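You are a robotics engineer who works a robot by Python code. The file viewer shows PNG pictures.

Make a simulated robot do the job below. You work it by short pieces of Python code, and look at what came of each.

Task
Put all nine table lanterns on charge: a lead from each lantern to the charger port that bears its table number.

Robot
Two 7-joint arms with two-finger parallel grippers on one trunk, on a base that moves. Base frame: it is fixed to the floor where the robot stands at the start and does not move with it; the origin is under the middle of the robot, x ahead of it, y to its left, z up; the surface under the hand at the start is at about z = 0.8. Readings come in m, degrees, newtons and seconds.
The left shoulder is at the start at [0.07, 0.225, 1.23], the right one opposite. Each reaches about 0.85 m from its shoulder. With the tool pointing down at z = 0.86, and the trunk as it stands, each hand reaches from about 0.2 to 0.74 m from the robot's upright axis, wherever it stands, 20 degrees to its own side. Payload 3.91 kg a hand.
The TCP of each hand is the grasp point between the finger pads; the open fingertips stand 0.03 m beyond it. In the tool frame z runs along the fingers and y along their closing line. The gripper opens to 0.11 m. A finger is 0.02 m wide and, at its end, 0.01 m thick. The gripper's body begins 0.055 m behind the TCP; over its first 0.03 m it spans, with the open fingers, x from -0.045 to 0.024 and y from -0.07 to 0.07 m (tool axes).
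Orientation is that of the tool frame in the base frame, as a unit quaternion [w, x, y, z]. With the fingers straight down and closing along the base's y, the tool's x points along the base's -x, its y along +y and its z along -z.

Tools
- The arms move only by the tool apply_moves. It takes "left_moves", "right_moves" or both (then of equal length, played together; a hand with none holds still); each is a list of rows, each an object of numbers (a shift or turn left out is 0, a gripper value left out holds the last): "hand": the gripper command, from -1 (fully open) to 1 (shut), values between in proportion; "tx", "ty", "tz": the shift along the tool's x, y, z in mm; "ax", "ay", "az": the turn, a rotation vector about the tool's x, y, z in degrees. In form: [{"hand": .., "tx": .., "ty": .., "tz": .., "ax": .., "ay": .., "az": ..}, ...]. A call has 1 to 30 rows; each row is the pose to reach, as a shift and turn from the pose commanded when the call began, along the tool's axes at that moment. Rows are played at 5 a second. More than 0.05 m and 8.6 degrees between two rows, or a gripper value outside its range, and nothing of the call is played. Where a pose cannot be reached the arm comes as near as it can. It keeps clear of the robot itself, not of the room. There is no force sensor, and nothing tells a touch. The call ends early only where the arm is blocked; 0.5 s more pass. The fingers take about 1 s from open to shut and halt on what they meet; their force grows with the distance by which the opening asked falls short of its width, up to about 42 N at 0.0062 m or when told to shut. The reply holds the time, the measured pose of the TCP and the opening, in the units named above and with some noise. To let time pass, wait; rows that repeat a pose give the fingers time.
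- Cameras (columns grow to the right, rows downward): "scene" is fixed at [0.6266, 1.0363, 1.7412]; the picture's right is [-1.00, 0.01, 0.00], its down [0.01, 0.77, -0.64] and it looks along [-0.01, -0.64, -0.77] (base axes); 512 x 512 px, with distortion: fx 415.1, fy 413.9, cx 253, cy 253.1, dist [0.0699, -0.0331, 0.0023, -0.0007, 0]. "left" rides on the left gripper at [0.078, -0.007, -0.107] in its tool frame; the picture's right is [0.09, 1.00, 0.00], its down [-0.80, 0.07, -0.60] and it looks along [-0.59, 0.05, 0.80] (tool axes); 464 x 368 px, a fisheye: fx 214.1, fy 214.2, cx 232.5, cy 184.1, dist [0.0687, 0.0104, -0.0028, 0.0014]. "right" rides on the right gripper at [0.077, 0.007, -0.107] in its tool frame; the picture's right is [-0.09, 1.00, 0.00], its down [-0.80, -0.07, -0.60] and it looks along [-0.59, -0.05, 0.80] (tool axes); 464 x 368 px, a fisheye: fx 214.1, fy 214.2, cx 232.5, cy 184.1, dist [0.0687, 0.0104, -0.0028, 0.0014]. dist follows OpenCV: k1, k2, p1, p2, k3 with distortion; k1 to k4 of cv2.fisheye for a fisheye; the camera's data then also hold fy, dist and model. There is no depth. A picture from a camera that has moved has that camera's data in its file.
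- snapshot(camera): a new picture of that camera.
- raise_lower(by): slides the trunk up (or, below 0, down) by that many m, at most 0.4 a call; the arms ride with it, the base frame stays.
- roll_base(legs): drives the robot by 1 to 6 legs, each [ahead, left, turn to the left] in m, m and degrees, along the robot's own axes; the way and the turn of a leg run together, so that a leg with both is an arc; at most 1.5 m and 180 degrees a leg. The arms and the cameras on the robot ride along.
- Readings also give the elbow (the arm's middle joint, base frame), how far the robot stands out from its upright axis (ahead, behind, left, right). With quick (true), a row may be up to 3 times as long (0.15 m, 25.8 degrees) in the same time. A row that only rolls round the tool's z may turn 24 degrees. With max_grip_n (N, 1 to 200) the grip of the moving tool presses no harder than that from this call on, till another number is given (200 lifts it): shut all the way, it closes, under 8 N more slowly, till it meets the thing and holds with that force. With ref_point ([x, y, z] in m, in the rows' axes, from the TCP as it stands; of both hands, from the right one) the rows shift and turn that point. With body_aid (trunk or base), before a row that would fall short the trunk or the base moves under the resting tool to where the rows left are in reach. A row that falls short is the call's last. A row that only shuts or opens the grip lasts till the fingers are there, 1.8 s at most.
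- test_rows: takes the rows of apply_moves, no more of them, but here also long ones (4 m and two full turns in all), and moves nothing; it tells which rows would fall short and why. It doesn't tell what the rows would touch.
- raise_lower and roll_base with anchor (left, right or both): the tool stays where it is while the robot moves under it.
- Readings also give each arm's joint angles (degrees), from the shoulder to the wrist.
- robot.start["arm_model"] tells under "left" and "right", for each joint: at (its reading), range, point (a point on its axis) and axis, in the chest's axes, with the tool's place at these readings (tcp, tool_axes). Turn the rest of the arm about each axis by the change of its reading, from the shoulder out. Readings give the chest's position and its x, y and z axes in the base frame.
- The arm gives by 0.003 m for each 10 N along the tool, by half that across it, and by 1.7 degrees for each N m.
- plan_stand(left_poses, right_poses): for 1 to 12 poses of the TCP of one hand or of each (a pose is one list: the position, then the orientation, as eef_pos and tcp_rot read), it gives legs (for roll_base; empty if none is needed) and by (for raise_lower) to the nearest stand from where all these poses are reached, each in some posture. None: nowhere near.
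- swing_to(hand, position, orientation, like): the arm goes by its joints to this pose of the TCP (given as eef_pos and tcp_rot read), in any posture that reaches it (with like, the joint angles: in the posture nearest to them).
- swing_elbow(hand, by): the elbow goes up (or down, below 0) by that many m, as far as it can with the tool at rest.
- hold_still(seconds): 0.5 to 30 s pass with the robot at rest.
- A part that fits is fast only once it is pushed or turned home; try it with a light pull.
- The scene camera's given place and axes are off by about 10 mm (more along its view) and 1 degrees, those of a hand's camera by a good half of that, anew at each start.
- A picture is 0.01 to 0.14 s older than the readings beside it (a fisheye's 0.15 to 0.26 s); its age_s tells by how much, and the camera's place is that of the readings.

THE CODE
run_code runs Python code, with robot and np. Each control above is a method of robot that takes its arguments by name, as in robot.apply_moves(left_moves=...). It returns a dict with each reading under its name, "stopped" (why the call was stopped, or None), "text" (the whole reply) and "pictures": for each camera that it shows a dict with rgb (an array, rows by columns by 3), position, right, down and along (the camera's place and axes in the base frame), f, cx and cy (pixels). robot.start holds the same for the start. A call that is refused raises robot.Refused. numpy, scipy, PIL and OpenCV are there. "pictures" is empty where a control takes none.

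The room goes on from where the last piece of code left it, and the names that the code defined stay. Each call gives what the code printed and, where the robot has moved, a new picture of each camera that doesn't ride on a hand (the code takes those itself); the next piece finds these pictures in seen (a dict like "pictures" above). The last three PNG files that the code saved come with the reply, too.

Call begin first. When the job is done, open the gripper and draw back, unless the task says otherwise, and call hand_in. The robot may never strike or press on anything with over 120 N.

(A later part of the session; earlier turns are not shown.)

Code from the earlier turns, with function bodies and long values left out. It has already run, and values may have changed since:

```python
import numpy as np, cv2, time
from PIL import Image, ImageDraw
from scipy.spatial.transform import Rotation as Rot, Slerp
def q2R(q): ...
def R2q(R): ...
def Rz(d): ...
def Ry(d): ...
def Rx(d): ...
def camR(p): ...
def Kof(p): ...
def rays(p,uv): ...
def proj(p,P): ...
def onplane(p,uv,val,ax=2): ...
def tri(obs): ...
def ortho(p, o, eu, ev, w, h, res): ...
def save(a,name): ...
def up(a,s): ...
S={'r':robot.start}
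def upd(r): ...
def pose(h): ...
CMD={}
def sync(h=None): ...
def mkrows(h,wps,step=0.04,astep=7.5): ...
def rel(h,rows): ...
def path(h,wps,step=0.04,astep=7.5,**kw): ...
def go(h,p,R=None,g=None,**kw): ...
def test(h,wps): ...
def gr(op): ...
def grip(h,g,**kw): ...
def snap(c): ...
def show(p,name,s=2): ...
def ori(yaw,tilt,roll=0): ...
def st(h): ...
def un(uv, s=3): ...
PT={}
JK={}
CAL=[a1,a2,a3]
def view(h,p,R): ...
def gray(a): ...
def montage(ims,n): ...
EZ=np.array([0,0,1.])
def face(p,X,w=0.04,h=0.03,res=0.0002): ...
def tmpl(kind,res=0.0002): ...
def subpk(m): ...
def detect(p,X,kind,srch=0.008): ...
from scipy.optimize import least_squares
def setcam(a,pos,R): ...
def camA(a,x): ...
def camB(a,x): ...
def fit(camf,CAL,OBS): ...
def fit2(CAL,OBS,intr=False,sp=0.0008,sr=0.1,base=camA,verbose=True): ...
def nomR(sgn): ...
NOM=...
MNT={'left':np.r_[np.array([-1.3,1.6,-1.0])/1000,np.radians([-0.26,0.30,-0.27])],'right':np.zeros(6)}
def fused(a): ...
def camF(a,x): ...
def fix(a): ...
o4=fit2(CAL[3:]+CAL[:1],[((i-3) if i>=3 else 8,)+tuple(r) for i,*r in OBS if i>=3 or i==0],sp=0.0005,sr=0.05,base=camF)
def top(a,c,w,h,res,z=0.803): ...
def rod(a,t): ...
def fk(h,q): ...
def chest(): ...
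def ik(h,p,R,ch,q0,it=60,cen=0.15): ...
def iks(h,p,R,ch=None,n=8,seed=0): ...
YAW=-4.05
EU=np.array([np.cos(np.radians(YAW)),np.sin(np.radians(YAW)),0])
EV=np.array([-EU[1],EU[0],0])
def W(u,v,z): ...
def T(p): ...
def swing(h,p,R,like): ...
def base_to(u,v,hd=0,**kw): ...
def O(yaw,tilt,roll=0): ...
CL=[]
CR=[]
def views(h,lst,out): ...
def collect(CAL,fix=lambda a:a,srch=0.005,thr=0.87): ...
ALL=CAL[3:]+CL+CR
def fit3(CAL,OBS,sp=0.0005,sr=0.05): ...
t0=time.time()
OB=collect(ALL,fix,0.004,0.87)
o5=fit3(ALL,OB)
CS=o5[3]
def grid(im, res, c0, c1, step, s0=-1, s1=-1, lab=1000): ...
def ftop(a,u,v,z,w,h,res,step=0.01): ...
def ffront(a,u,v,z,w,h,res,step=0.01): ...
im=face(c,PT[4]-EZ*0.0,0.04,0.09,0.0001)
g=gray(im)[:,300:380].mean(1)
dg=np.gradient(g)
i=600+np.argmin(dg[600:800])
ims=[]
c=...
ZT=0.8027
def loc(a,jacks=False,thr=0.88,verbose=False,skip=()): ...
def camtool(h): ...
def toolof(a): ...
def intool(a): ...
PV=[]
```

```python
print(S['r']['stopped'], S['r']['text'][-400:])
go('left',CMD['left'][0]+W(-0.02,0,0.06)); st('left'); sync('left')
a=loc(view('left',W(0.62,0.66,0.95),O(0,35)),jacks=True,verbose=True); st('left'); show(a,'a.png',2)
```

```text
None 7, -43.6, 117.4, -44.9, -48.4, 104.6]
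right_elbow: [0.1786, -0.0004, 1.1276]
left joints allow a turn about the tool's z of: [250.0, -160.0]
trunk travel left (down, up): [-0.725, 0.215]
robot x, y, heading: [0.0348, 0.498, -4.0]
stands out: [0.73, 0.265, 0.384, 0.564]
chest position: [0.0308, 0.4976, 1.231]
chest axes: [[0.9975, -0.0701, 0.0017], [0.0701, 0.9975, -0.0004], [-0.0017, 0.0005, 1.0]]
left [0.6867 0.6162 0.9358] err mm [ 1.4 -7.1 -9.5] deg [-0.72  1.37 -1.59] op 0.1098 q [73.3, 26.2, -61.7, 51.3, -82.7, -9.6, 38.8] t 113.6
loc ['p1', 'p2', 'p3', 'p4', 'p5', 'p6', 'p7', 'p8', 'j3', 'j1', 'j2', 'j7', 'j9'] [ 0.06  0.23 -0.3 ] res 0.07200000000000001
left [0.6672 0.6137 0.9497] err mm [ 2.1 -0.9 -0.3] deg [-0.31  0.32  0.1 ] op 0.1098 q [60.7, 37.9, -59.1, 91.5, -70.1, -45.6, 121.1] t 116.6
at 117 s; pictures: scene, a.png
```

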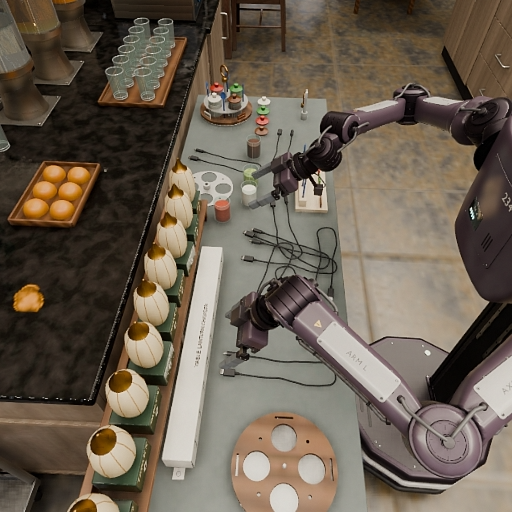

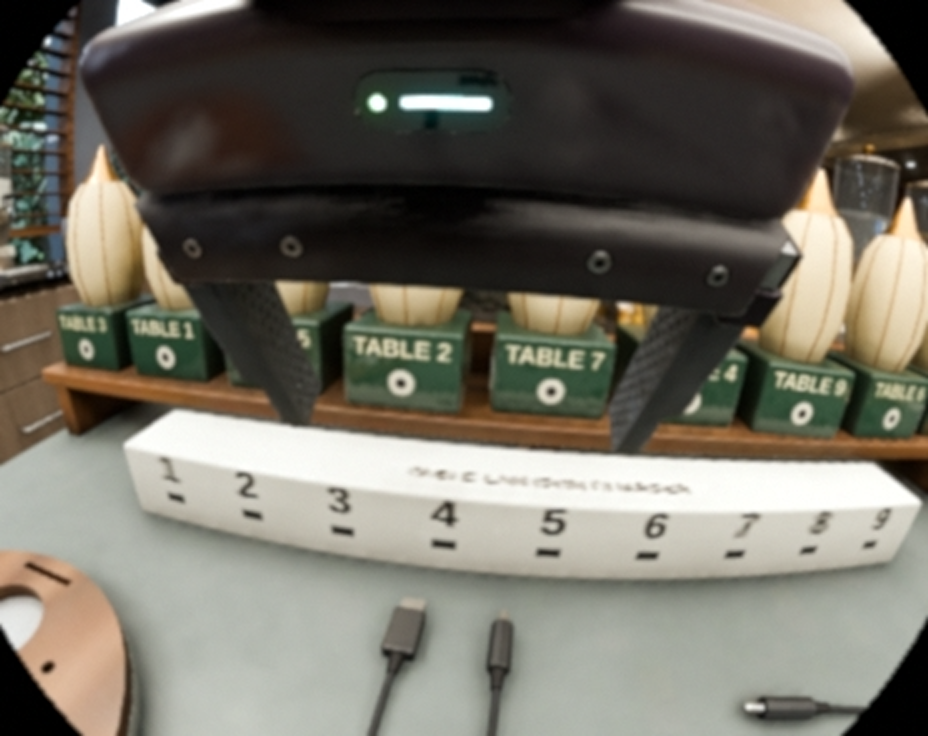

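```python
lib5=r'''
def boxpts(x,y,z,n=(3,3,3)):
    return np.array(np.meshgrid(*[np.linspace(a,b,k) for (a,b),k in zip((x,y,z),n)])).reshape(3,-1).T
TIPW=0.0075
def handpts(op):
    f=[]
    for s in (1,-1):
        f.append(boxpts((-TIPW,TIPW),(s*op/2,s*(op/2+0.01)),(0.03,0.03),(3,2,1)))
        f.append(boxpts((-0.01,0.01),(s*op/2,s*(op/2+0.013)),(0.0,0.02),(3,2,3)))
        f.append(boxpts((-0.012,0.012),(s*op/2,s*(op/2+0.022)),(-0.055,-0.01),(3,2,4)))
    b=[boxpts((-0.045,0.024),(-0.07,0.07),(-0.085,-0.055),(4,9,3)),boxpts((-0.05,0.035),(-0.06,0.06),(-0.14,-0.085),(4,7,3)),boxpts((-0.045,0.045),(-0.045,0.045),(-0.25,-0.14),(3,3,4)),boxpts((0.065,0.115),(-0.032,0.032),(-0.145,-0.095))]
    return np.vstack(f),np.vstack(b)
BOX={'table':((0.336,0.80),(-0.6,1.15),(0,ZT)),'charger':((0.686,0.746),(0.3276,0.8876),(0,0.855)),'shelf':((0.748,0.87),(0.14,1.075),(0,0.873)),'stand':((0.355,0.48),(-0.13,0.115),(0,0.835)),'spoons':((0.43,0.47),(-0.12,0.10),(0,0.94)),'counter':((0.88,2),(-2,0.8),(0,0.93))}
CYL={'red':(0.709,0.145,0.028,0.875),'white':(0.63,0.07,0.028,0.875),'green':(0.63,-0.026,0.028,0.875),'brown':(0.63,-0.18,0.028,0.875),'disc':(0.50,0.87,0.11,0.822),'caddy':(0.70,-0.46,0.11,1.0),'pin':(0.40,-0.45,0.03,0.93)}
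def clear(p,R,op):
    out=[]
    for nm,pts in zip(('finger','body'),handpts(op)):
        Q=T(pts@R.T+p); ds={}
        B=dict(BOX); C=dict(CYL)
        for k,X in JK.items():
            t=T(X); B['base%d'%k]=((t[0],t[0]+0.08),(t[1]-0.04,t[1]+0.04),(0,0.927)); C['globe%d'%k]=(t[0]+0.04,t[1],0.04,1.09)
        for k,b in B.items():
            b=np.array(b); d=np.maximum(b[:,0]-Q,Q-b[:,1]); ds[k]=(np.linalg.norm(np.maximum(d,0),axis=1)+np.minimum(d.max(1),0)).min()
        for k,(u,v,r,z) in C.items():
            d=np.c_[np.hypot(Q[:,0]-u,Q[:,1]-v)-r,Q[:,2]-z]; ds[k]=(np.linalg.norm(np.maximum(d,0),axis=1)+np.minimum(d.max(1),0)).min()
        out+=[(float(v),nm,k) for k,v in ds.items()]
    return sorted(out)
OP={'left':0.11,'right':0.11}
def path(h,wps,step=0.04,astep=7.5,mg=0.004,ign=(),tol=0.008,**kw):
    rows=mkrows(h,wps,step,astep); op=S['r'][h+'_opening']
    c0={(n,k):d for d,n,k in clear(*CMD[h],op)}
    for p,R,g in mkrows(h,wps,0.015,5):
        o_=op if g is None else max(op,(1-g)*0.055)
        for d,n,k in clear(p,R,o_):
            if d>=mg: break
            if k in ign or d>=c0[(n,k)]-0.0002: continue
            raise RuntimeError('clearance %.4f %s %s at %s'%(d,n,k,T(p)))
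    for i in range(0,len(rows),30):
        ch=rows[i:i+30]; rr=rel(h,ch)
        if len(ch)>1 or np.linalg.norm(ch[0][0]-CMD[h][0])>0.01:
            t=robot.test_rows(**{h+'_moves':rr})['text']
            if 'every row' not in t and 'body_aid' not in kw: raise RuntimeError(t)
        r=upd(robot.apply_moves(**{h+'_moves':rr},**kw))
        CMD[h]=(ch[-1][0],ch[-1][1]); p,R=pose(h)
        if r.get('stopped'): sync(h); raise RuntimeError('stopped '+r['text'][:300])
        if np.linalg.norm(p-ch[-1][0])>tol: raise RuntimeError('short %s'%(T(p-ch[-1][0])*1000))
    return r
'''
open('lib5.py','w').write(lib5); exec(lib5)
print(clear(W(0.66,0.66,0.875),O(-70,20),0.11)[:2])
PV=[a]
FV=[]
go('left',W(0.62,0.66,0.89),O(0,25))
for op in (0.11,0.07,0.04,0.02,0.0):
    grip('left',gr(op)); upd(robot.hold_still(seconds=0.5)); a=snap('left'); a['op']=S['r']['left_opening']; FV.append(a); print(a['op'])
grip('left',gr(0.04))
def pad(a,s,res=0.0001):
    b=intool(a); return grid(ortho(b,[0,s*a['op']/2,0.01],[1,0,0],[0,0,1],0.04,0.06,res),res,0,0.01,0.005,1,1)
save(montage([pad(a,s) for s in (1,-1) for a in FV[:4]],4),'a.png')
save(montage([up(a['rgb'][::-1,::-1][120:280,130:330],4) for a in FV[1:]],2),'c.png')
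```

```text
[(-0.010755929698519795, 'finger', 'charger'), (0.018547408169315327, 'finger', 'shelf')]
0.1098
0.0701
0.0399
0.0198
0.0001
at 125 s; pictures: scene, a.png, c.png
```

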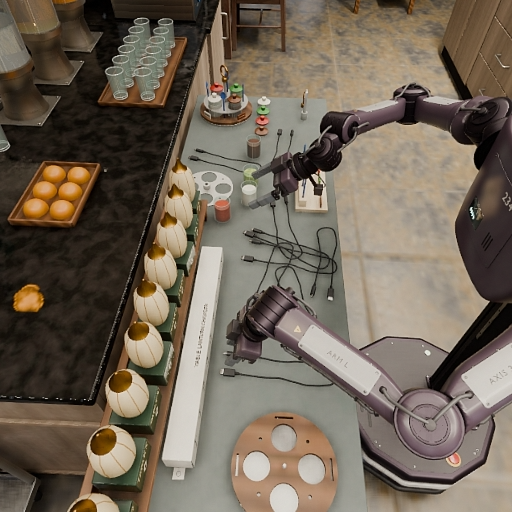

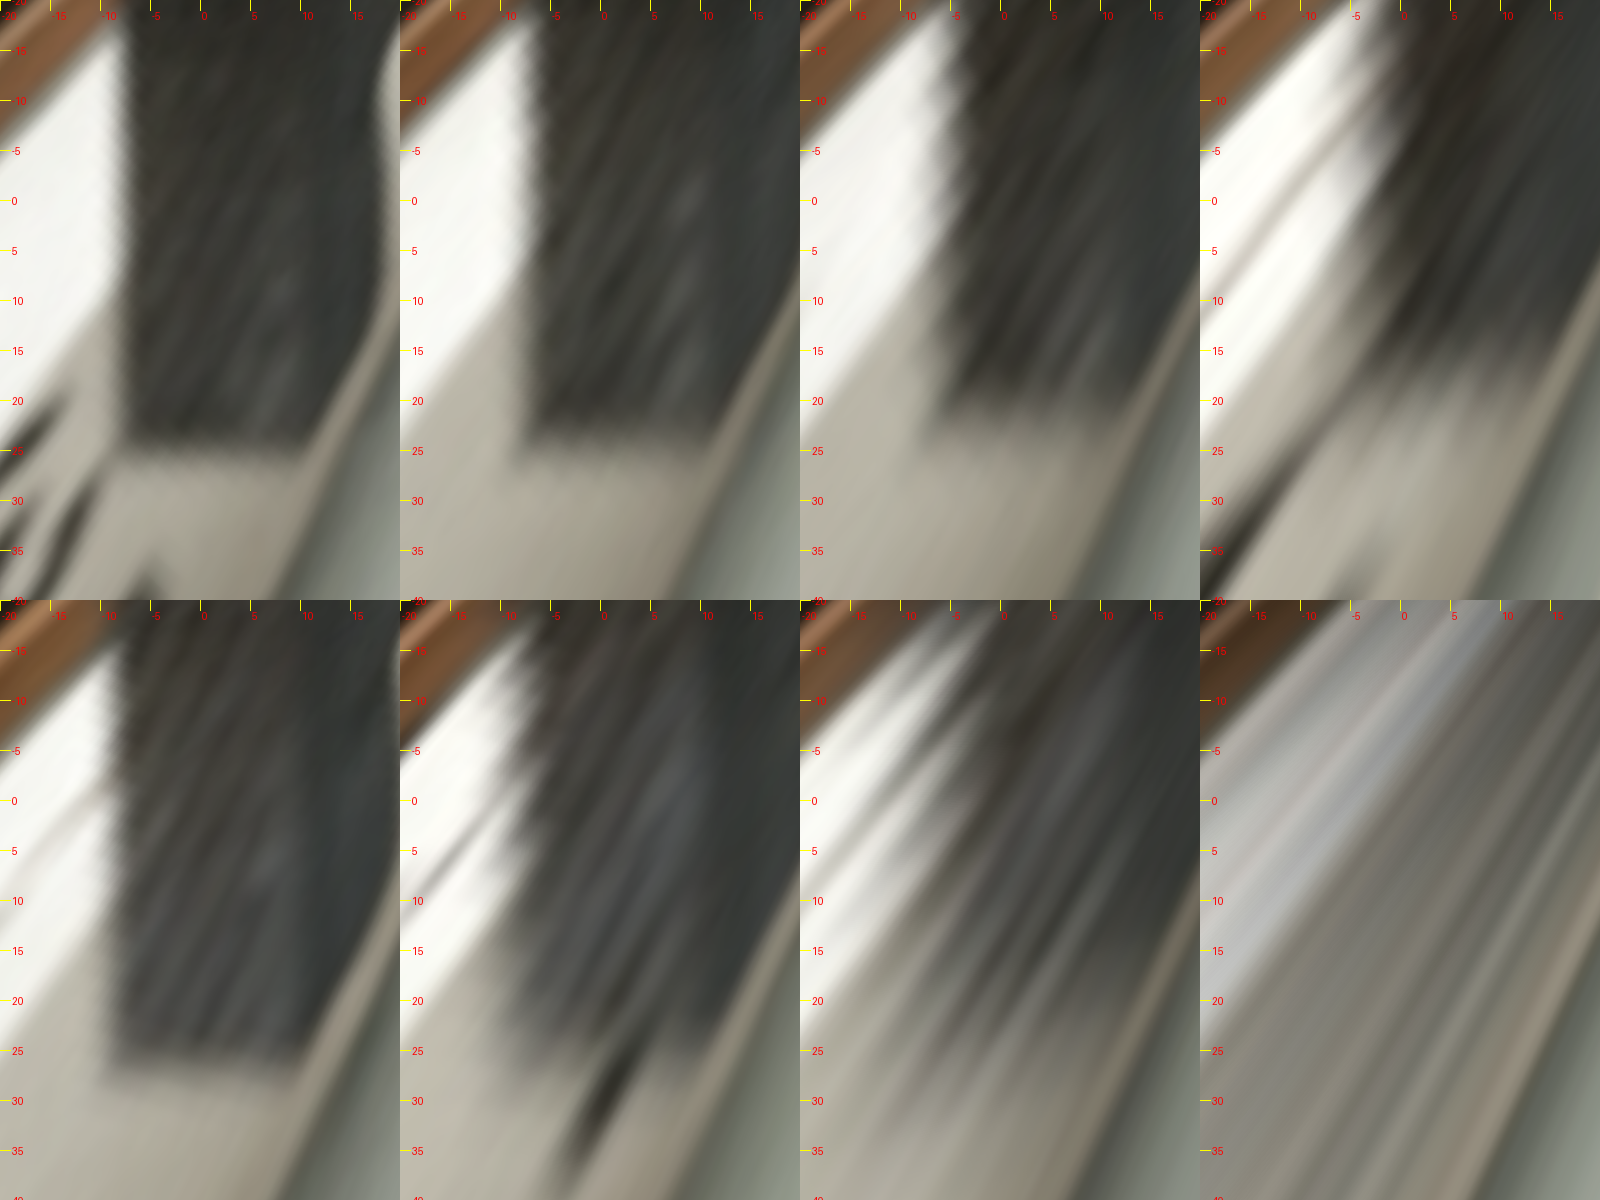

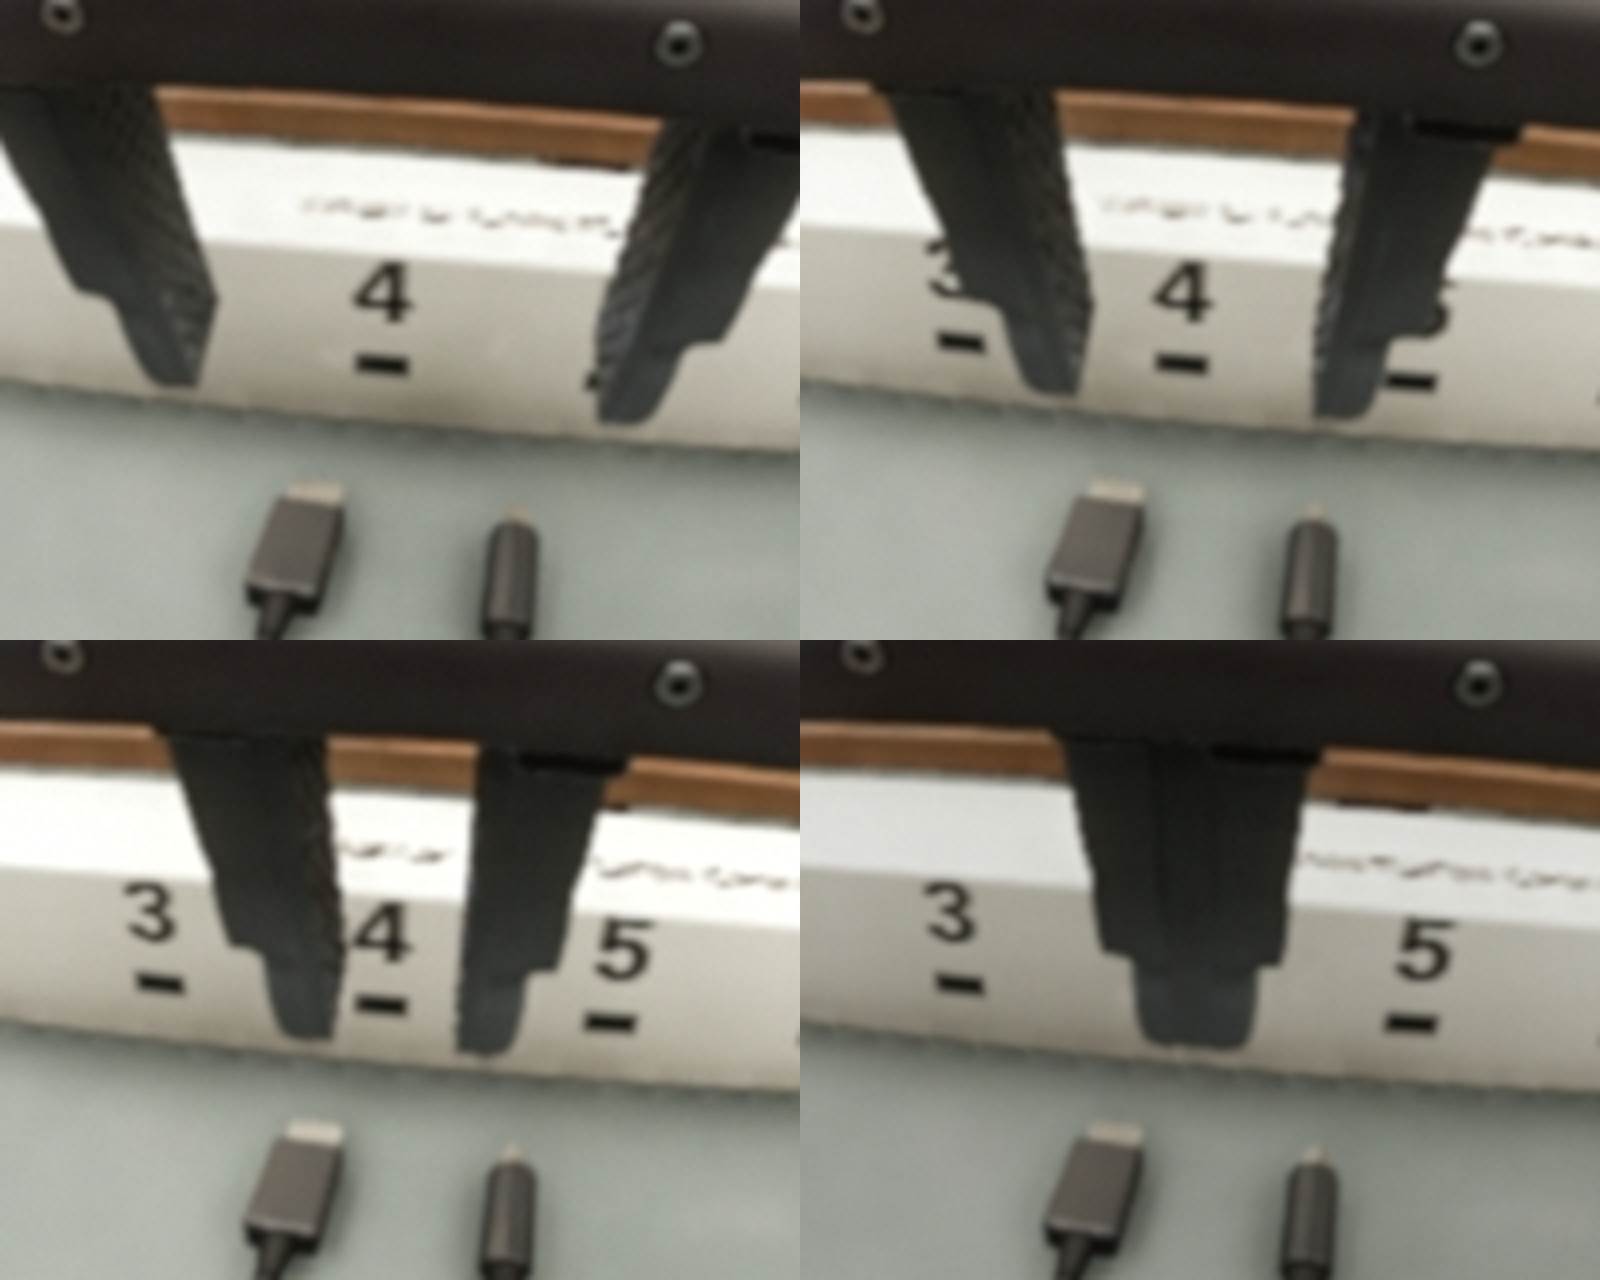

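```python
lib5=lib5.replace('TIPW=0.0075','TIPW=0.01').replace('(0.03,0.03),(3,2,1)','(TIPZ,TIPZ),(3,2,1)').replace('TIPW=0.01\n','TIPW=0.01; TIPZ=0.029\n')
open('lib5.py','w').write(lib5); exec(lib5)
def look(h,wait=0.5,**kw):
    upd(robot.hold_still(seconds=wait)); a=snap(h); a['op']=S['r'][h+'_opening']; a['cmd']=CMD[h]; a['q']=S['r'][h+'_joint angles']; return loc(a,**kw)
R=O(0,22); low=(R@np.array([0.01,0,0.029]))[2]; print(low)
go('left',W(0.60,0.745,0.86),R)
for dz in (6,4,3,2,1,0,-1,-2,-3):
    go('left',W(0.60,0.745,ZT-low+dz/1000),R,ign=('table',))
    a=look('left'); p,Rr=toolof(a)
    print(dz,a['n'],'vis-cmd',T(p-CMD['left'][0])*1000,'read-cmd',T(pose('left')[0]-CMD['left'][0])*1000,'tip h',round(((p+Rr@[0.01,0,0.029])[2]-ZT)*1000,2),np.degrees(Rot.from_matrix(Rr@R.T).as_rotvec()).round(2))
go('left',W(0.60,0.745,0.87),R)
```

```text
-0.030634397716595953
6 4 vis-cmd [-0.0361 -1.7377 -0.5968] read-cmd [ 0.3909 -1.5396 -1.0344] tip h 5.4 [-0.07  0.09  0.19]
4 4 vis-cmd [ 0.3624 -2.1924 -0.6959] read-cmd [-0.0372 -2.5724 -0.6344] tip h 3.3 [-0.08  0.15  0.18]
3 4 vis-cmd [ 0.5634 -1.2448 -0.5004] read-cmd [-0.0504 -0.9694  0.1656] tip h 2.49 [-0.06  0.18  0.12]
2 3 vis-cmd [ 0.8199 -0.4667 -0.5535] read-cmd [ 0.9903 -0.0937 -0.3344] tip h 1.44 [-0.03  0.13  0.12]
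1 2 vis-cmd [ 0.9491 -0.3285 -0.8191] read-cmd [ 0.428   0.7688 -1.1344] tip h 0.18 [-0.13  0.07  0.04]
0 1 vis-cmd [ 0.9296 -0.8087 -0.8113] read-cmd [ 0.2488 -0.9482 -0.3344] tip h -0.81 [-0.09  0.13  0.09]
-1 1 vis-cmd [ 0.8842 -0.8221 -0.4237] read-cmd [0.4562 0.3698 0.1656] tip h -1.43 [-0.04  0.13  0.06]
-2 1 vis-cmd [ 1.2634 -0.2983  0.4534] read-cmd [0.8199 0.8968 1.0656] tip h -1.55 [0.03 0.11 0.12]
-3 1 vis-cmd [ 1.2433 -0.3094  1.4655] read-cmd [0.8199 0.8968 2.0656] tip h -1.54 [0.02 0.04 0.12]
at 136 s; pictures: scene
```

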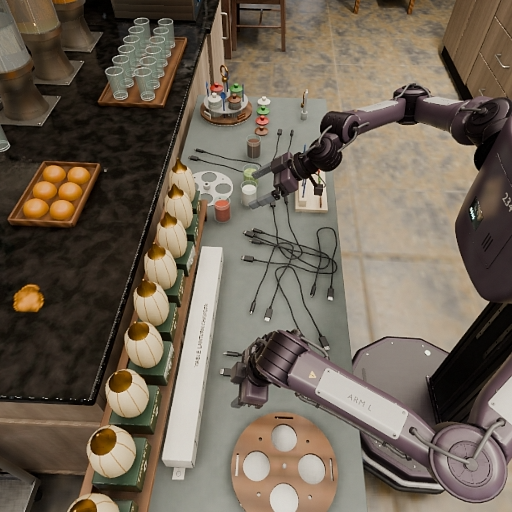

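```python
TIPZ=0.0274
lib6=r'''
def prism(x0,x1,c0,c1):
    # faces of a prism along x; c0,c1 rings (y,z), counter-clockwise seen from +x
    a=np.c_[np.full(len(c0),x0),c0]; b=np.c_[np.full(len(c1),x1),c1]; n=len(a)
    F=[np.array([a[i],a[(i+1)%n],b[(i+1)%n],b[i]]) for i in range(n)]
    return F+[a[::-1],b]
def rect(w,h): return np.array([[w,-h],[w,h],[-w,h],[-w,-h]])/2
def ring(r,n,ph=0): t=ph+np.arange(n)*2*np.pi/n; return r*np.c_[np.cos(t),np.sin(t)]
DIM={'A':np.array([28,16,8,11,12,4.5,3.3,2.3,10.])/1000,'B':np.array([29,6,6,9,2.75,2.75,3.3,2.3,10.])/1000}
NB=[8,np.pi/8]
def parts(kind,d=None):
    d=DIM[kind] if d is None else d
    if kind=='A': body=prism(-d[0],0,rect(d[1],d[2]),rect(d[1],d[2])); tip=prism(0,d[3],rect(d[4],d[5]),rect(d[4],d[5]))
    else: body=prism(-d[0],0,ring(d[1],*NB),ring(d[1],*NB)); tip=prism(0,d[3],ring(d[4],10),ring(d[4],10))
    rl=prism(-d[0]-d[8],-d[0],ring(d[7],8),ring(d[6],8)); cb=prism(-d[0]-d[8]-0.012,-d[0]-d[8],ring(0.0018,6),ring(0.0018,6))
    return [cb,rl,body,tip]
def halfh(kind,d=None):
    d=DIM[kind] if d is None else d
    return d[2]/2 if kind=='A' else -ring(d[1],*NB)[:,1].min()
SS=8
def labels(a,box,P,R,prt):
    x0,y0,w,h=box; L=np.zeros((h*SS,w*SS),np.uint8); c=R.T@(a['position']-P); k=0; order=[]
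    for F in prt:
        xs=np.concatenate(F)[:,0]; order.append((max(xs.min()-c[0],c[0]-xs.max(),0),k,F)); k+=len(F)
    for _,k,F in sorted(order,key=lambda o:-o[0]):
        for j,f in enumerate(F):
            n=np.cross(f[1]-f[0],f[2]-f[1])
            if n@(c-f[0])<=0: continue
            uv=(proj(a,f@R.T+P)-[x0-0.5,y0-0.5])*SS-0.5
            cv2.fillConvexPoly(L,np.round(uv*16).astype(np.int32),k+j+1,cv2.LINE_8,4)
    return L
SIG={'left':1.0,'right':0.8}
def basis(a,box,P,R,prt,shadow=True):
    x0,y0,w,h=box; L=labels(a,box,P,R,prt); s=SIG[a['h']]
    cell=((np.arange(h*SS)//SS)[:,None]*w+(np.arange(w*SS)//SS)[None,:])
    nl=int(L.max())+1
    C=np.bincount((L.astype(np.int64)*(w*h)+cell).ravel(),minlength=nl*w*h).reshape(nl,h,w).astype(np.float32)/SS**2
    B=[cv2.GaussianBlur(c,(0,0),s).ravel() for c in C[1:] if c.sum()>0.05]
    Y,X=np.mgrid[-1:1:h*1j,-1:1:w*1j].astype(np.float32)
    bg=[np.ones_like(X),X,Y]
    if shadow:
        m=np.zeros((h*4,w*4),np.uint8)
        for F in prt:
            V=np.concatenate(F)@R.T+P; V[:,2]=ZT; uv=(proj(a,V)-[x0-0.5,y0-0.5])*4-0.5
            cv2.fillConvexPoly(m,cv2.convexHull(np.round(uv*16).astype(np.int32)),255,cv2.LINE_AA,4)
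        m=cv2.resize(m.astype(np.float32)/255,(w,h),interpolation=cv2.INTER_AREA); sc=a['f']/np.linalg.norm(P-a['position'])
        bg+=[cv2.GaussianBlur(m,(0,0),sc*t) for t in (0.001,0.003,0.007)]
    B+=[cv2.GaussianBlur((C[0]*b).astype(np.float32),(0,0),s).ravel() for b in bg]
    return np.array(B).T
def mkbox(a,P,R,prt,m=0.004):
    V=np.concatenate([np.concatenate(F) for F in prt[1:]])@R.T+P; uv=proj(a,V); mp=m*a['f']/np.linalg.norm(P-a['position'])
    x0,y0=np.maximum(np.floor(uv.min(0)-mp-3).astype(int),0); x1,y1=np.minimum(np.ceil(uv.max(0)+mp+3).astype(int),[463,367])
    box=(int(x0),int(y0),int(x1-x0),int(y1-y0)); M=np.zeros((box[3],box[2]),np.uint8)
    cv2.fillConvexPoly(M,cv2.convexHull(np.round(uv-[x0,y0]).astype(np.int32)),1); k=int(mp)
    M=cv2.dilate(M,cv2.getStructuringElement(cv2.MORPH_ELLIPSE,(2*k+1,2*k+1)))
    return box,M.ravel()>0
GAM=[1.0]
def resid(a,box,M,P,R,prt,shadow=True,ret=False):
    x0,y0,w,h=box; I=((a['rgb'][y0:y0+h,x0:x0+w].astype(np.float32)/255)**GAM[0]).reshape(-1,3)
    B=basis(a,box,P,R,prt,shadow).astype(np.float64); Bm=B[M]; mu=I[M].mean(0)
    c=np.linalg.solve(Bm.T@Bm+0.003*np.eye(B.shape[1]),Bm.T@I[M])
    if ret: return np.clip(B@c,0,1).reshape(h,w,3)**(1/GAM[0])
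    return ((np.maximum(Bm@c,1e-4)**(1/GAM[0])-I[M]**(1/GAM[0]))*255).ravel()
def gn(f,x,steps,it=8,hub=8.):
    x=np.array(x,float); steps=np.array(steps,float); r=f(x); cost=lambda r:np.sum(np.sqrt(1+(r/hub)**2)-1)
    for k in range(it):
        J=np.array([(f(x+e*steps)-f(x-e*steps))/2 for e in np.eye(len(x))]).T
        w=1/np.sqrt(1+(r/hub)**2); H=J.T@(J*w[:,None]); d=-np.linalg.solve(H+1e-3*np.eye(len(x))*np.diag(H).mean()*0.1,J.T@(w*r))
        best=None
        for al in (0.5,1,2,4):
            r2=f(x+al*d*steps)
            if best is None or cost(r2)<best[0]: best=(cost(r2),al,r2)
        if best[0]>=cost(r): break
        x=x+best[1]*d*steps; r=best[2]
        if abs(best[1]*d).max()<0.1: break
    return x,r
def wire(a,P,R,prt,m=0.02,size=500,col=(255,0,0)):
    V=np.concatenate([np.concatenate(F) for F in prt[1:]])@R.T+P; uv=proj(a,V); c=(uv.min(0)+uv.max(0))/2
    hw=(0.025+m)*a['f']/np.linalg.norm(P-a['position']); s=size/2/hw
    M=np.array([[-s,0,size/2+s*c[0]],[0,-s,size/2+s*c[1]]]); im=cv2.warpAffine(a['rgb'],M,(size,size),flags=cv2.INTER_CUBIC); cc=R.T@(a['position']-P)
    for F in prt[2:]:
        for f in F:
            if np.cross(f[1]-f[0],f[2]-f[1])@(cc-f[0])<=0: continue
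            q=proj(a,f@R.T+P)@M[:,:2].T+M[:,2]; cv2.polylines(im,[np.round(q*16).astype(np.int32)],True,col,1,cv2.LINE_AA,4)
    return im
def PR(yaw,pitch=0,roll=0): return Rz(YAW+yaw)@Ry(-pitch)@Rx(roll)
'''
open('lib6.py','w').write(lib6); exec(lib6)
FVl=[loc(a) for a in FV]
def fitdims(kind,items,free,it=8):
    # items: [(views,(u,v,yaw))]
    d0=DIM[kind].copy(); x0=np.r_[d0[free],np.concatenate([i[1] for i in items])]; nf=len(free)
    bx=[[mkbox(a,W(i[1][0],i[1][1],ZT+halfh(kind)),PR(i[1][2]),parts(kind)) for a in i[0]] for i in items]
    def f(x):
        d=d0.copy(); d[free]=x[:nf]; prt=parts(kind,d); out=[]
        for j,i in enumerate(items):
            u,v,y=x[nf+3*j:nf+3*j+3]
            out+=[resid(a,*b,W(u,v,ZT+halfh(kind,d)),PR(y),prt) for a,b in zip(i[0],bx[j])]
        return np.concatenate(out)
    x,r=gn(f,x0,np.r_[np.full(nf,0.0002),[0.0002,0.0002,0.5]*len(items)],it)
    d=d0.copy(); d[free]=x[:nf]; print(kind,d*1000,x[nf:].reshape(-1,3),'rms',r.std()); return d,x[nf:].reshape(-1,3)
save(np.vstack([np.hstack([ftop(CS[i],0.57,0.5,ZT+0.006,0.14,0.14,0.00025) for i in (26,27,31)]),np.hstack([ftop(a,0.635,0.66,ZT+0.006,0.14,0.14,0.00025) for a in (FVl[0],CS[15],CS[16])])]),'a.png')
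vs=[FVl[0],CS[15],CS[16],CS[11],CS[30]]
t0=time.time()
dA,pA=fitdims('A',[(vs,(0.647,0.680,-3))],[0,1,2,3,4,5]); print(time.time()-t0)
dB,pB=fitdims('B',[(vs,(0.646,0.631,-3)),([CS[26],CS[27],CS[16]],(0.591,0.510,80))],[0,1,3,4])
save(montage([wire(a,W(*pA[0][:2],ZT+halfh('A',dA)),PR(pA[0][2]),parts('A',dA),0.005,400) for a in vs[:4]]+[wire(a,W(*pB[0][:2],ZT+halfh('B',dB)),PR(pB[0][2]),parts('B',dB),0.005,400) for a in vs]+[wire(a,W(*pB[1][:2],ZT+halfh('B',dB)),PR(pB[1][2]),parts('B',dB),0.005,400) for a in [CS[26],CS[27],CS[16]]],4),'b.png')
```

```text
A [26.9841 15.2607  6.699   7.8635 11.6358  3.7163  3.3     2.3    10.    ] [[ 0.6476  0.6801 -2.8474]] rms 5.792442074044041
7.318687677383423
B [27.7755  5.1074  6.      7.3812  2.395   2.75    3.3     2.3    10.    ] [[ 0.6446  0.6316 -4.1465]
 [ 0.5911  0.5083 80.1558]] rms 7.310327498984798
at 136 s; pictures: a.png, b.png
```

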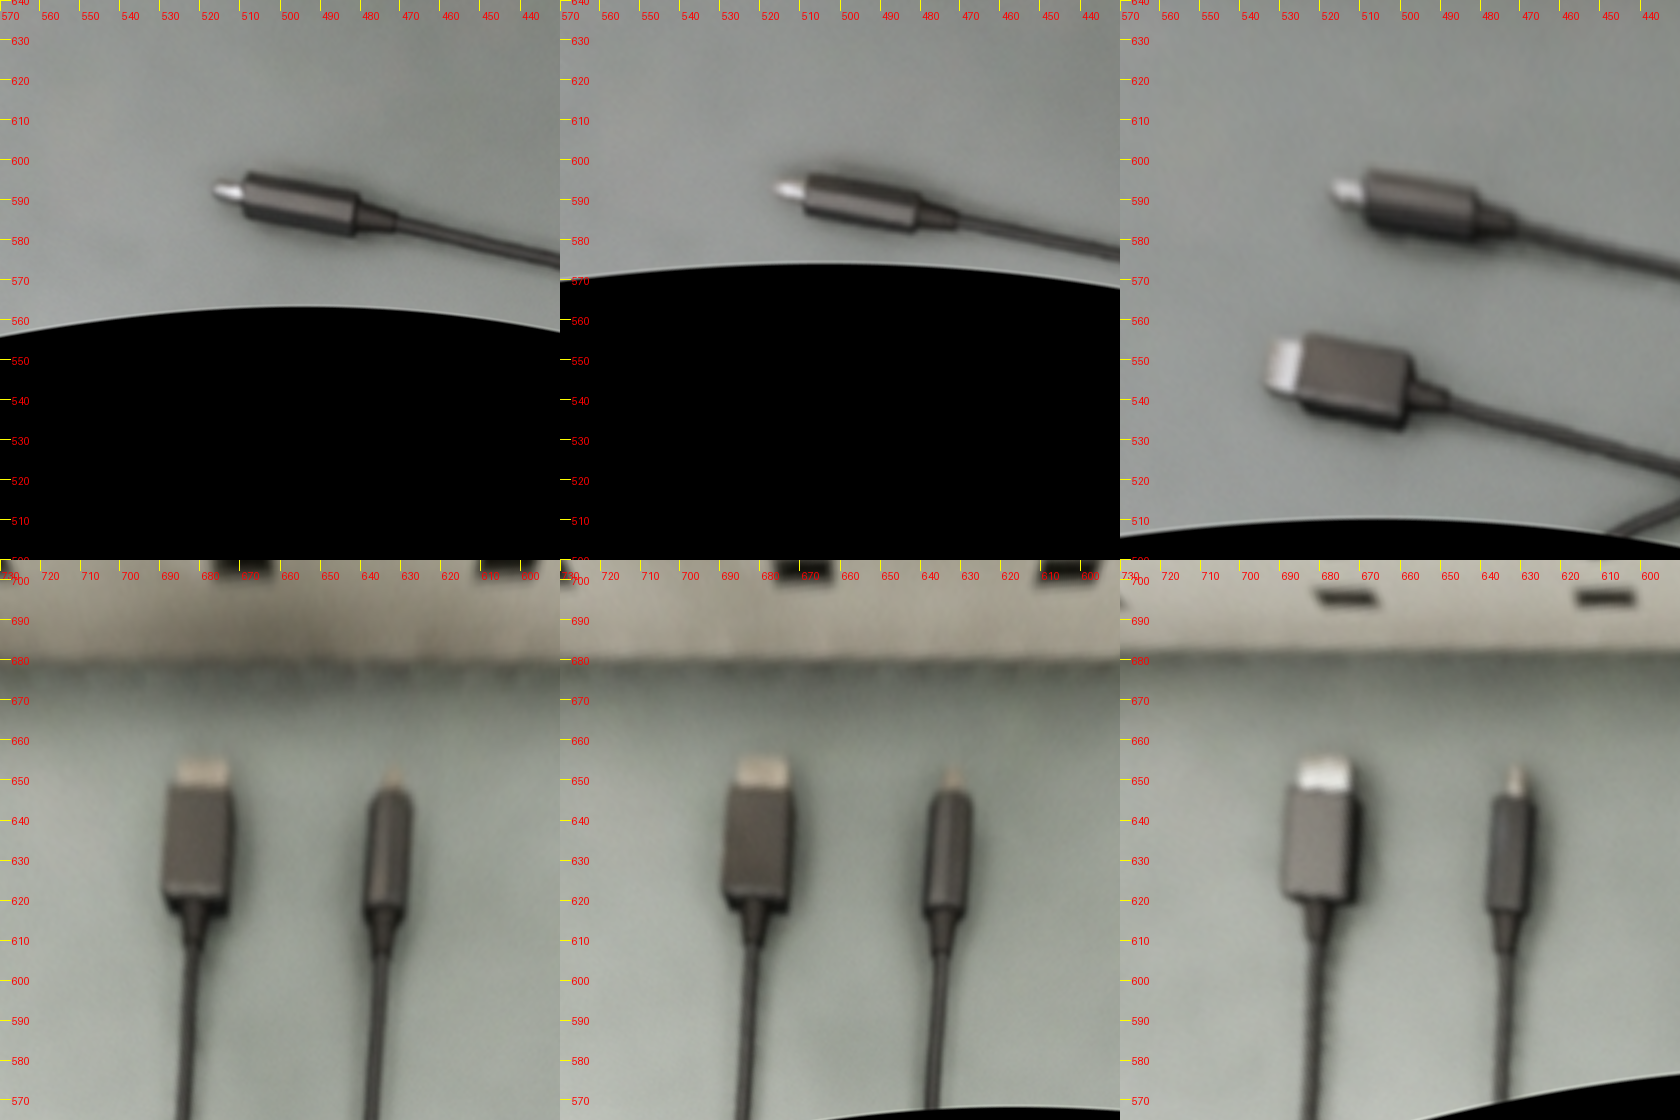

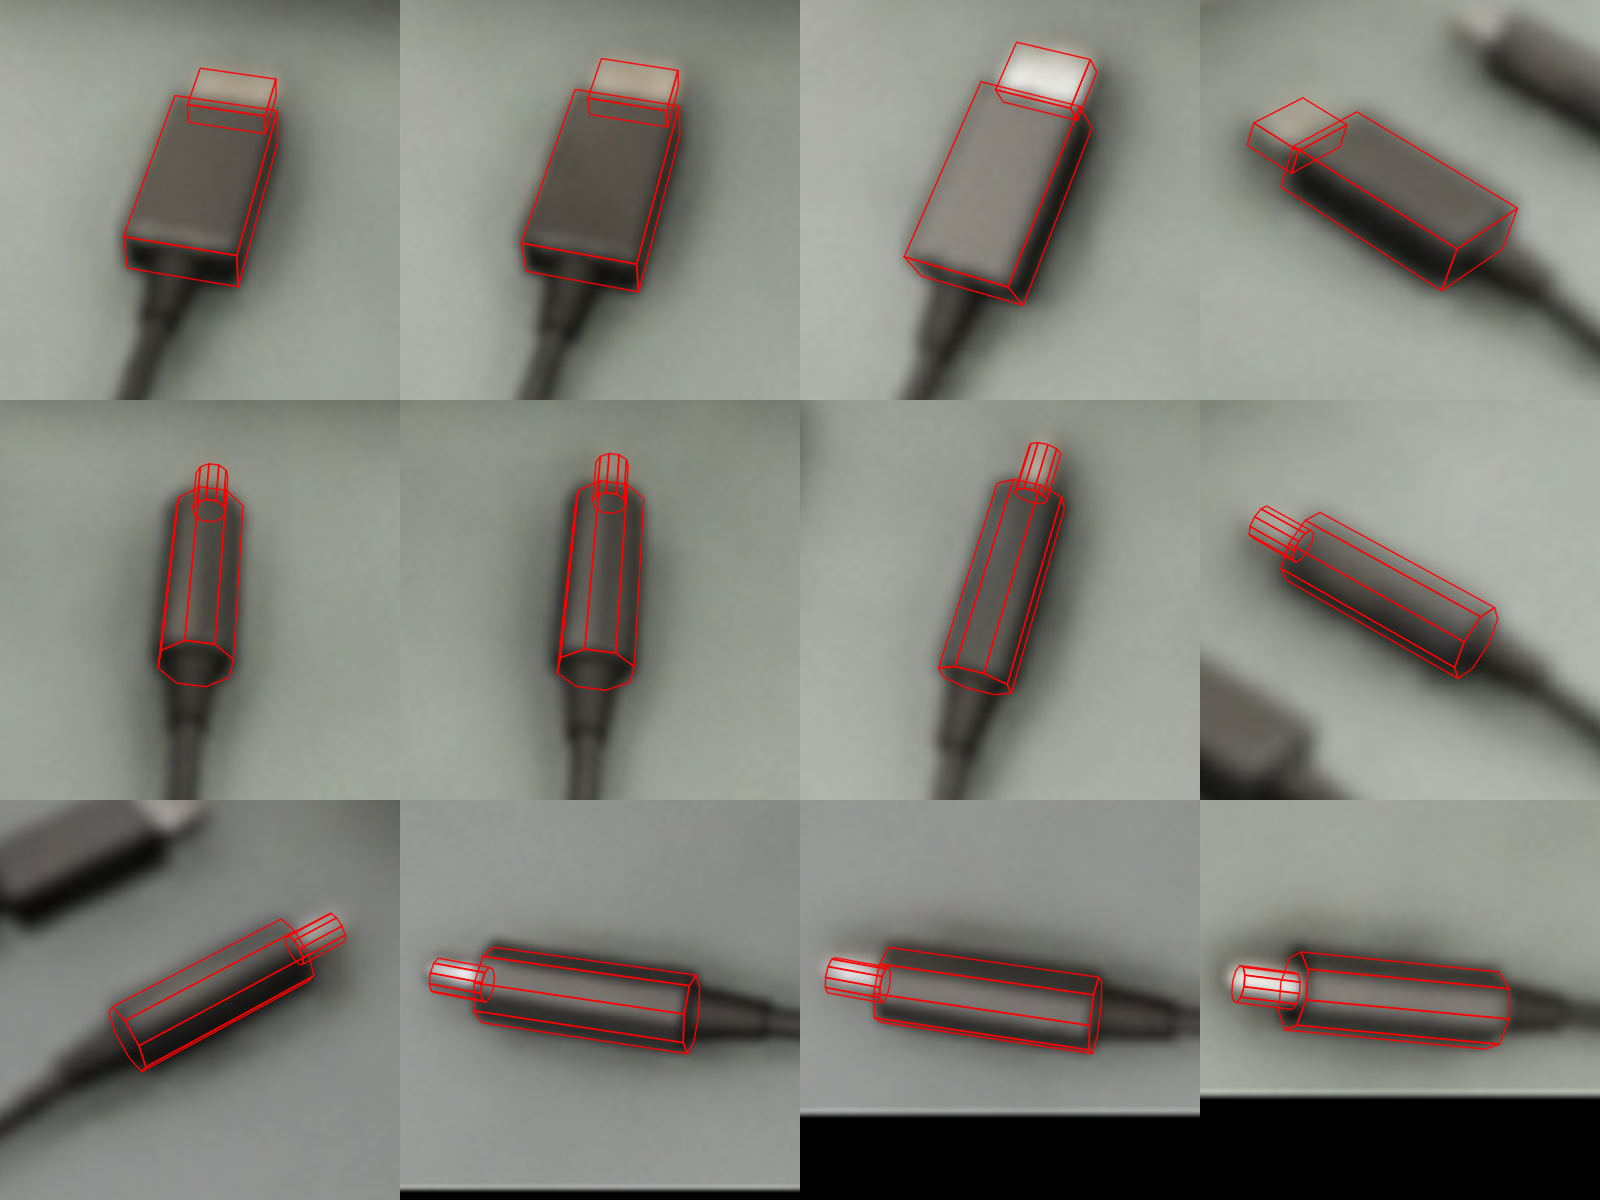

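```python
DIM['A'][:6]=np.array([27.5,15.8,7.5,8.5,12,4.2])/1000; DIM['B'][:5]=np.array([28,5.4,5,8,2.6])/1000
vs=[FVl[0],CS[15],CS[16],CS[11]]
for g in (1.0,2.2):
  for s in (0.8,1.0,1.25):
    GAM[0]=g; SIG['left']=s; print(g,s,end=' ')
    dA,pA=fitdims('A',[(vs,(0.6476,0.680,-2.8))],[0,1,2,3,4,5],5)
```

```text
1.0 0.8 A [26.9182 15.0544  6.8259  7.7938 11.2754  4.4757  3.3     2.3    10.    ] [[ 0.6475  0.6801 -2.924 ]] rms 5.729738452269181
1.0 1.0 A [27.049  15.1157  6.739   7.7233 11.3843  4.0701  3.3     2.3    10.    ] [[ 0.6476  0.6801 -2.775 ]] rms 5.71166608447675
1.0 1.25 A [27.1622 15.2587  6.7367  7.7117 11.5325  3.2925  3.3     2.3    10.    ] [[ 0.6477  0.6801 -2.6838]] rms 6.041756817706867
2.2 0.8 A [27.0089 15.126   7.4664  7.9815 10.5803  3.7791  3.3     2.3    10.    ] [[ 0.6474  0.6804 -2.6906]] rms 6.7597367799798125
2.2 1.0 A [27.0567 15.1868  7.4476  7.9009 10.5704  3.579   3.3     2.3    10.    ] [[ 0.6474  0.6804 -2.6275]] rms 6.79436074507136
2.2 1.25 A [27.261  15.3014  7.6524  7.5567 10.1259  2.959   3.3     2.3    10.    ] [[ 0.6475  0.6804 -2.4946]] rms 7.077295056408805
at 136 s; pictures: none, as the robot has not moved
```

```python
GAM[0]=1.0; SIG.update(left=0.95,right=0.85)
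DIM['A'][:6]=np.array([27.3,15.6,7.4,8.0,11.8,4.3])/1000; DIM['B'][:5]=np.array([28,5.3,5,7.8,2.6])/1000
# reference patches of the digits
REF={}; ims=[]
for k in range(1,10):
    X=PT[k]+EZ*0.0215; c=[]
    for o in OB:
        if o[1]=='port' and o[2]==k:
            a=CS[o[0]]; d=X-a['position']; n=np.linalg.norm(d)
            if d@EU/n>0.7: c.append((n/(d@EU/n),gray(face(a,X,0.0222,0.0222))))
    c=sorted(c,key=lambda o:o[0])[:7]; g=np.median([x/np.percentile(x,70) for _,x in c],0).astype(np.float32); REF[k]=g; ims.append(np.clip(g*200,0,255).astype(np.uint8))
save(up(montage(ims,9),1.5),'a.png')
lib7=r'''
_tm=tmpl
def match(p,X,t,srch,yaw=0):
    res=0.0002; nw=t.shape[1]-1+2*int(srch/res); nh=t.shape[0]-1+2*int(srch/res); ev=Rz(yaw)@EV
    im=ortho(p,X,-ev,-EZ,nw*res,nh*res,res); m=cv2.matchTemplate(gray(im),t,cv2.TM_CCOEFF_NORMED); x,y,s=subpk(m)
    return x,y,s,nw,nh,ev
def detect2(p,X,t,srch,off,yaw=0):
    x,y,s,nw,nh,ev=match(p,X,t,srch,yaw); res=0.0002
    Y=X-ev*(x+off[0]-nw/2)*res-EZ*(y+off[1]-nh/2)*res
    return proj(p,Y),s,Y
FULL=set(); JFULL=set()
def loc(a,jacks=False,verbose=False,skip=(),srch=0.003):
    b=fix(a); obs=[]; feats=[]
    for k,X in PT.items():
        if k not in FULL: feats.append(('p%d'%k,X,None,0.9,0.08))
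        feats.append(('d%d'%k,X+EZ*0.0215,REF[k],0.92,0.12))
    if jacks:
        for k,X in JK.items():
            if k not in JFULL and (jacks is True or k in jacks): feats.append(('j%d'%k,X,None,0.9,0.08))
    for nm,X,t,thr,sd in feats:
        if nm in skip: continue
        uv=proj(b,X); d=X-b['position']
        if not(15<uv[0]<450 and 15<uv[1]<260) or np.hypot(*(uv-[232,184]))>205 or d@EU/np.linalg.norm(d)<0.55: continue
        if t is None: uv,s,Y=detect(b,X,'port' if nm[0]=='p' else 'jack',srch)
        else: uv,s,Y=detect2(b,X,t,srch,(t.shape[1]/2,t.shape[0]/2))
        if s>thr: obs.append((X,uv,nm,sd))
    if not obs: b['n']=0; return b
    X=np.array([o[0] for o in obs]); UV=np.array([o[1] for o in obs]); sd=np.array([o[3] for o in obs])[:,None]
    mk=lambda x:setcam(b,b['position']+x[:3],Rot.from_rotvec(x[3:]).as_matrix()@camR(b))
    s=least_squares(lambda x:np.r_[((proj(mk(x),X)-UV)/sd).ravel(),x[:3]/0.0005,np.degrees(x[3:])/0.04],np.zeros(6),loss='soft_l1',f_scale=2,x_scale=0.001)
    c=mk(s.x); c['n']=len(obs); c['feat']=[o[2] for o in obs]
    if verbose: print('loc',c['feat'],(s.x[:3]*1000).round(2),'res',(abs(s.fun[:-6]).max()*0.1).round(2))
    return c
def fitplug(a,kind,g,coarse=True,dz=0):
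    prt=parts(kind); z=ZT+halfh(kind)+dz; x=np.array(g,float)
    for m,stp in ([(0.006,[0.0008,0.0008,2.0])] if coarse else [])+[(0.004,[0.0002,0.0002,0.5])]:
        b=mkbox(a,W(x[0],x[1],z),PR(x[2]),prt,m)
        x,r=gn(lambda x:resid(a,*b,W(x[0],x[1],z),PR(x[2]),prt),x,stp,8)
    return x,r.std(),wire(a,W(x[0],x[1],z),PR(x[2]),prt,0.02)
BACK={'A':0.024,'B':0.024}
def gpose(kind,x,tilt,hgt):
    R=O(x[2],tilt); d=PR(x[2])[:,0]
    return W(x[0],x[1],ZT+hgt)-d*BACK[kind]-R@[0.01,0,TIPZ],R
def servo(h,p,R,tol=0.0004,n=4,mx=0.004,**kw):
    # bring the seen tool pose to p,R
    lk={k:kw.pop(k) for k in ('jacks','skip') if k in kw}
    for i in range(n):
        a=look(h,**lk); pv,Rv=toolof(a); e=p-pv; er=Rot.from_matrix(R@Rv.T).as_rotvec()
        if np.linalg.norm(e)<tol and np.degrees(np.linalg.norm(er))<0.4 or i==n-1: break
        e*=min(1,mx/np.linalg.norm(e))
        go(h,CMD[h][0]+e,Rot.from_rotvec(er).as_matrix()@CMD[h][1],**kw)
    print('servo',i,'n',a['n'],'left mm',(T(e)*1000).round(2),'deg',np.degrees(T(er)).round(2))
    return a
def goto(h,p,R,a,**kw):
    # move by the difference between the seen pose and the wanted one
    pv,Rv=toolof(a); c,Rc=a['cmd']
    return go(h,c+(p-pv),R@Rv.T@Rc,**kw)
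'''
open('lib7.py','w').write(lib7); exec(lib7)
h='left'; grip(h,gr(0.032))
x=np.array([0.6476,0.6801,-2.8]); go(h,*gpose('A',x,22,0.03))
a=look(h,verbose=True); x,rms,im=fitplug(a,'A',x); print(x,rms); save(im,'b.png'); show(a,'c.png')
```

```text
loc ['p1', 'd1', 'p2', 'd2', 'p5', 'd5', 'p6', 'd6', 'p7', 'd7'] [ 0.19  0.42 -0.21] res 0.2
[ 0.6469  0.6799 -3.4118] 5.550500151287478
at 138 s; pictures: scene, a.png, b.png, c.png
```

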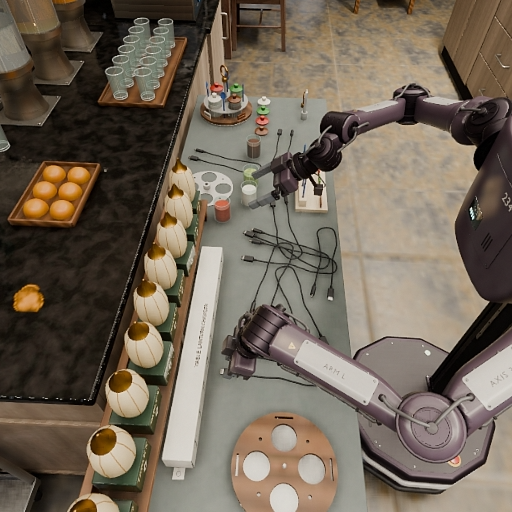

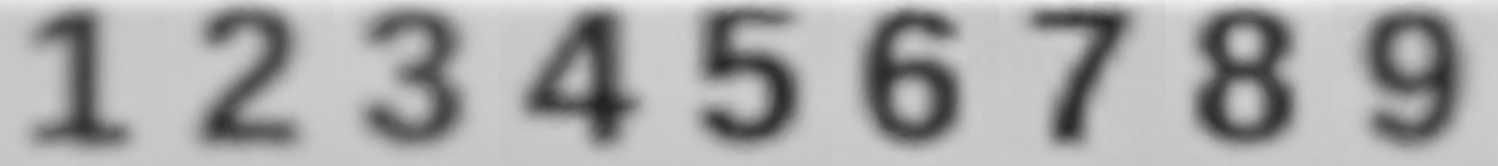

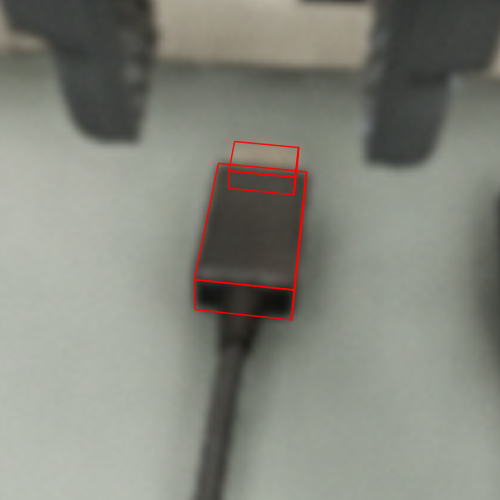

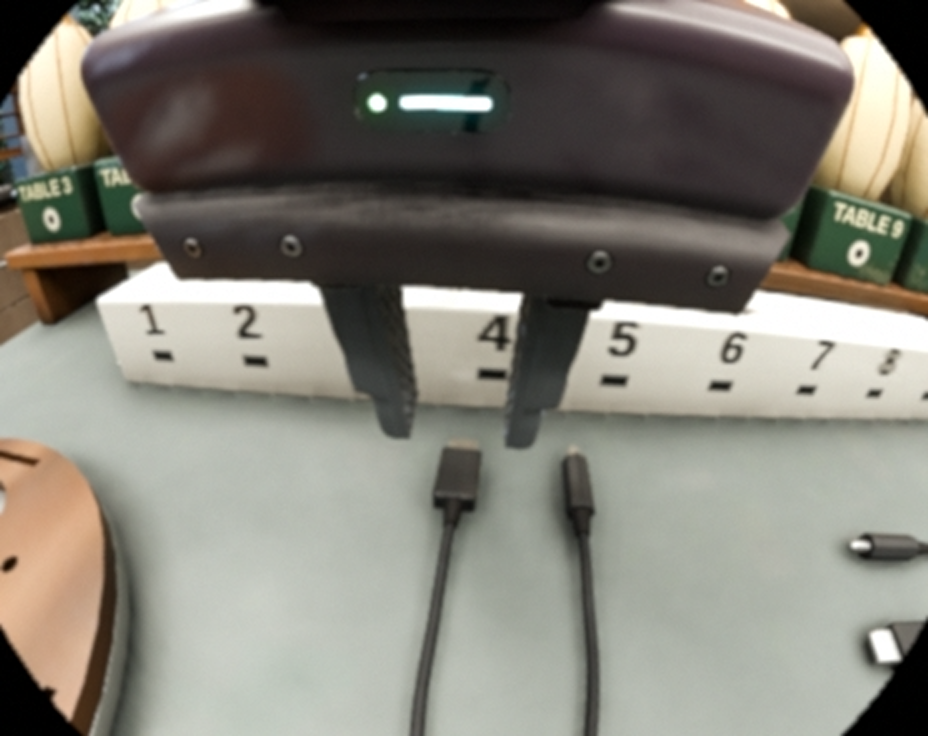

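```python
x=np.array([0.6472,0.680,-3.1])
goto(h,*gpose('A',x,22,0.004),a,mg=0.001)
a=servo(h,*gpose('A',x,22,0.004),mg=0.001,n=2)
goto(h,*gpose('A',x,22,0.0007),a,ign=('table',))
a0=servo(h,*gpose('A',x,22,0.0007),ign=('table',),n=3)
x0,rms,im0=fitplug(a0,'A',x,False); print(x0,rms)
print(grip(h,gr(0.019)), grip(h,1))
a1=look(h,verbose=True); print(a1['op'])
def crop(a,s=6): return up(a['rgb'][::-1,::-1][150:250,180:280],s)
go(h,CMD[h][0]+W(-0.005,0,0.02),ign=('table',)); a2=look(h,verbose=True); print(a2['op'])
save(np.hstack([crop(a0),crop(a1),crop(a2)]),'a.png')
```

```text
servo 1 n 8 left mm [ 0.51  1.02 -0.54] deg [0.13 0.06 0.03]
servo 2 n 8 left mm [-0.8  -0.07 -0.68] deg [-0.26 -0.03  0.01]
[ 0.6467  0.6798 -3.9515] 7.470777610572971
0.019 0.0157
loc ['p1', 'd1', 'p2', 'p5', 'p6', 'p7', 'd7'] [0.17 0.46 0.06] res 0.27
0.0157
loc ['p1', 'd1', 'p2', 'd2', 'p5', 'p6', 'p7', 'd7'] [ 0.17  0.25 -0.19] res 0.15
0.0157
at 147 s; pictures: scene, a.png
```

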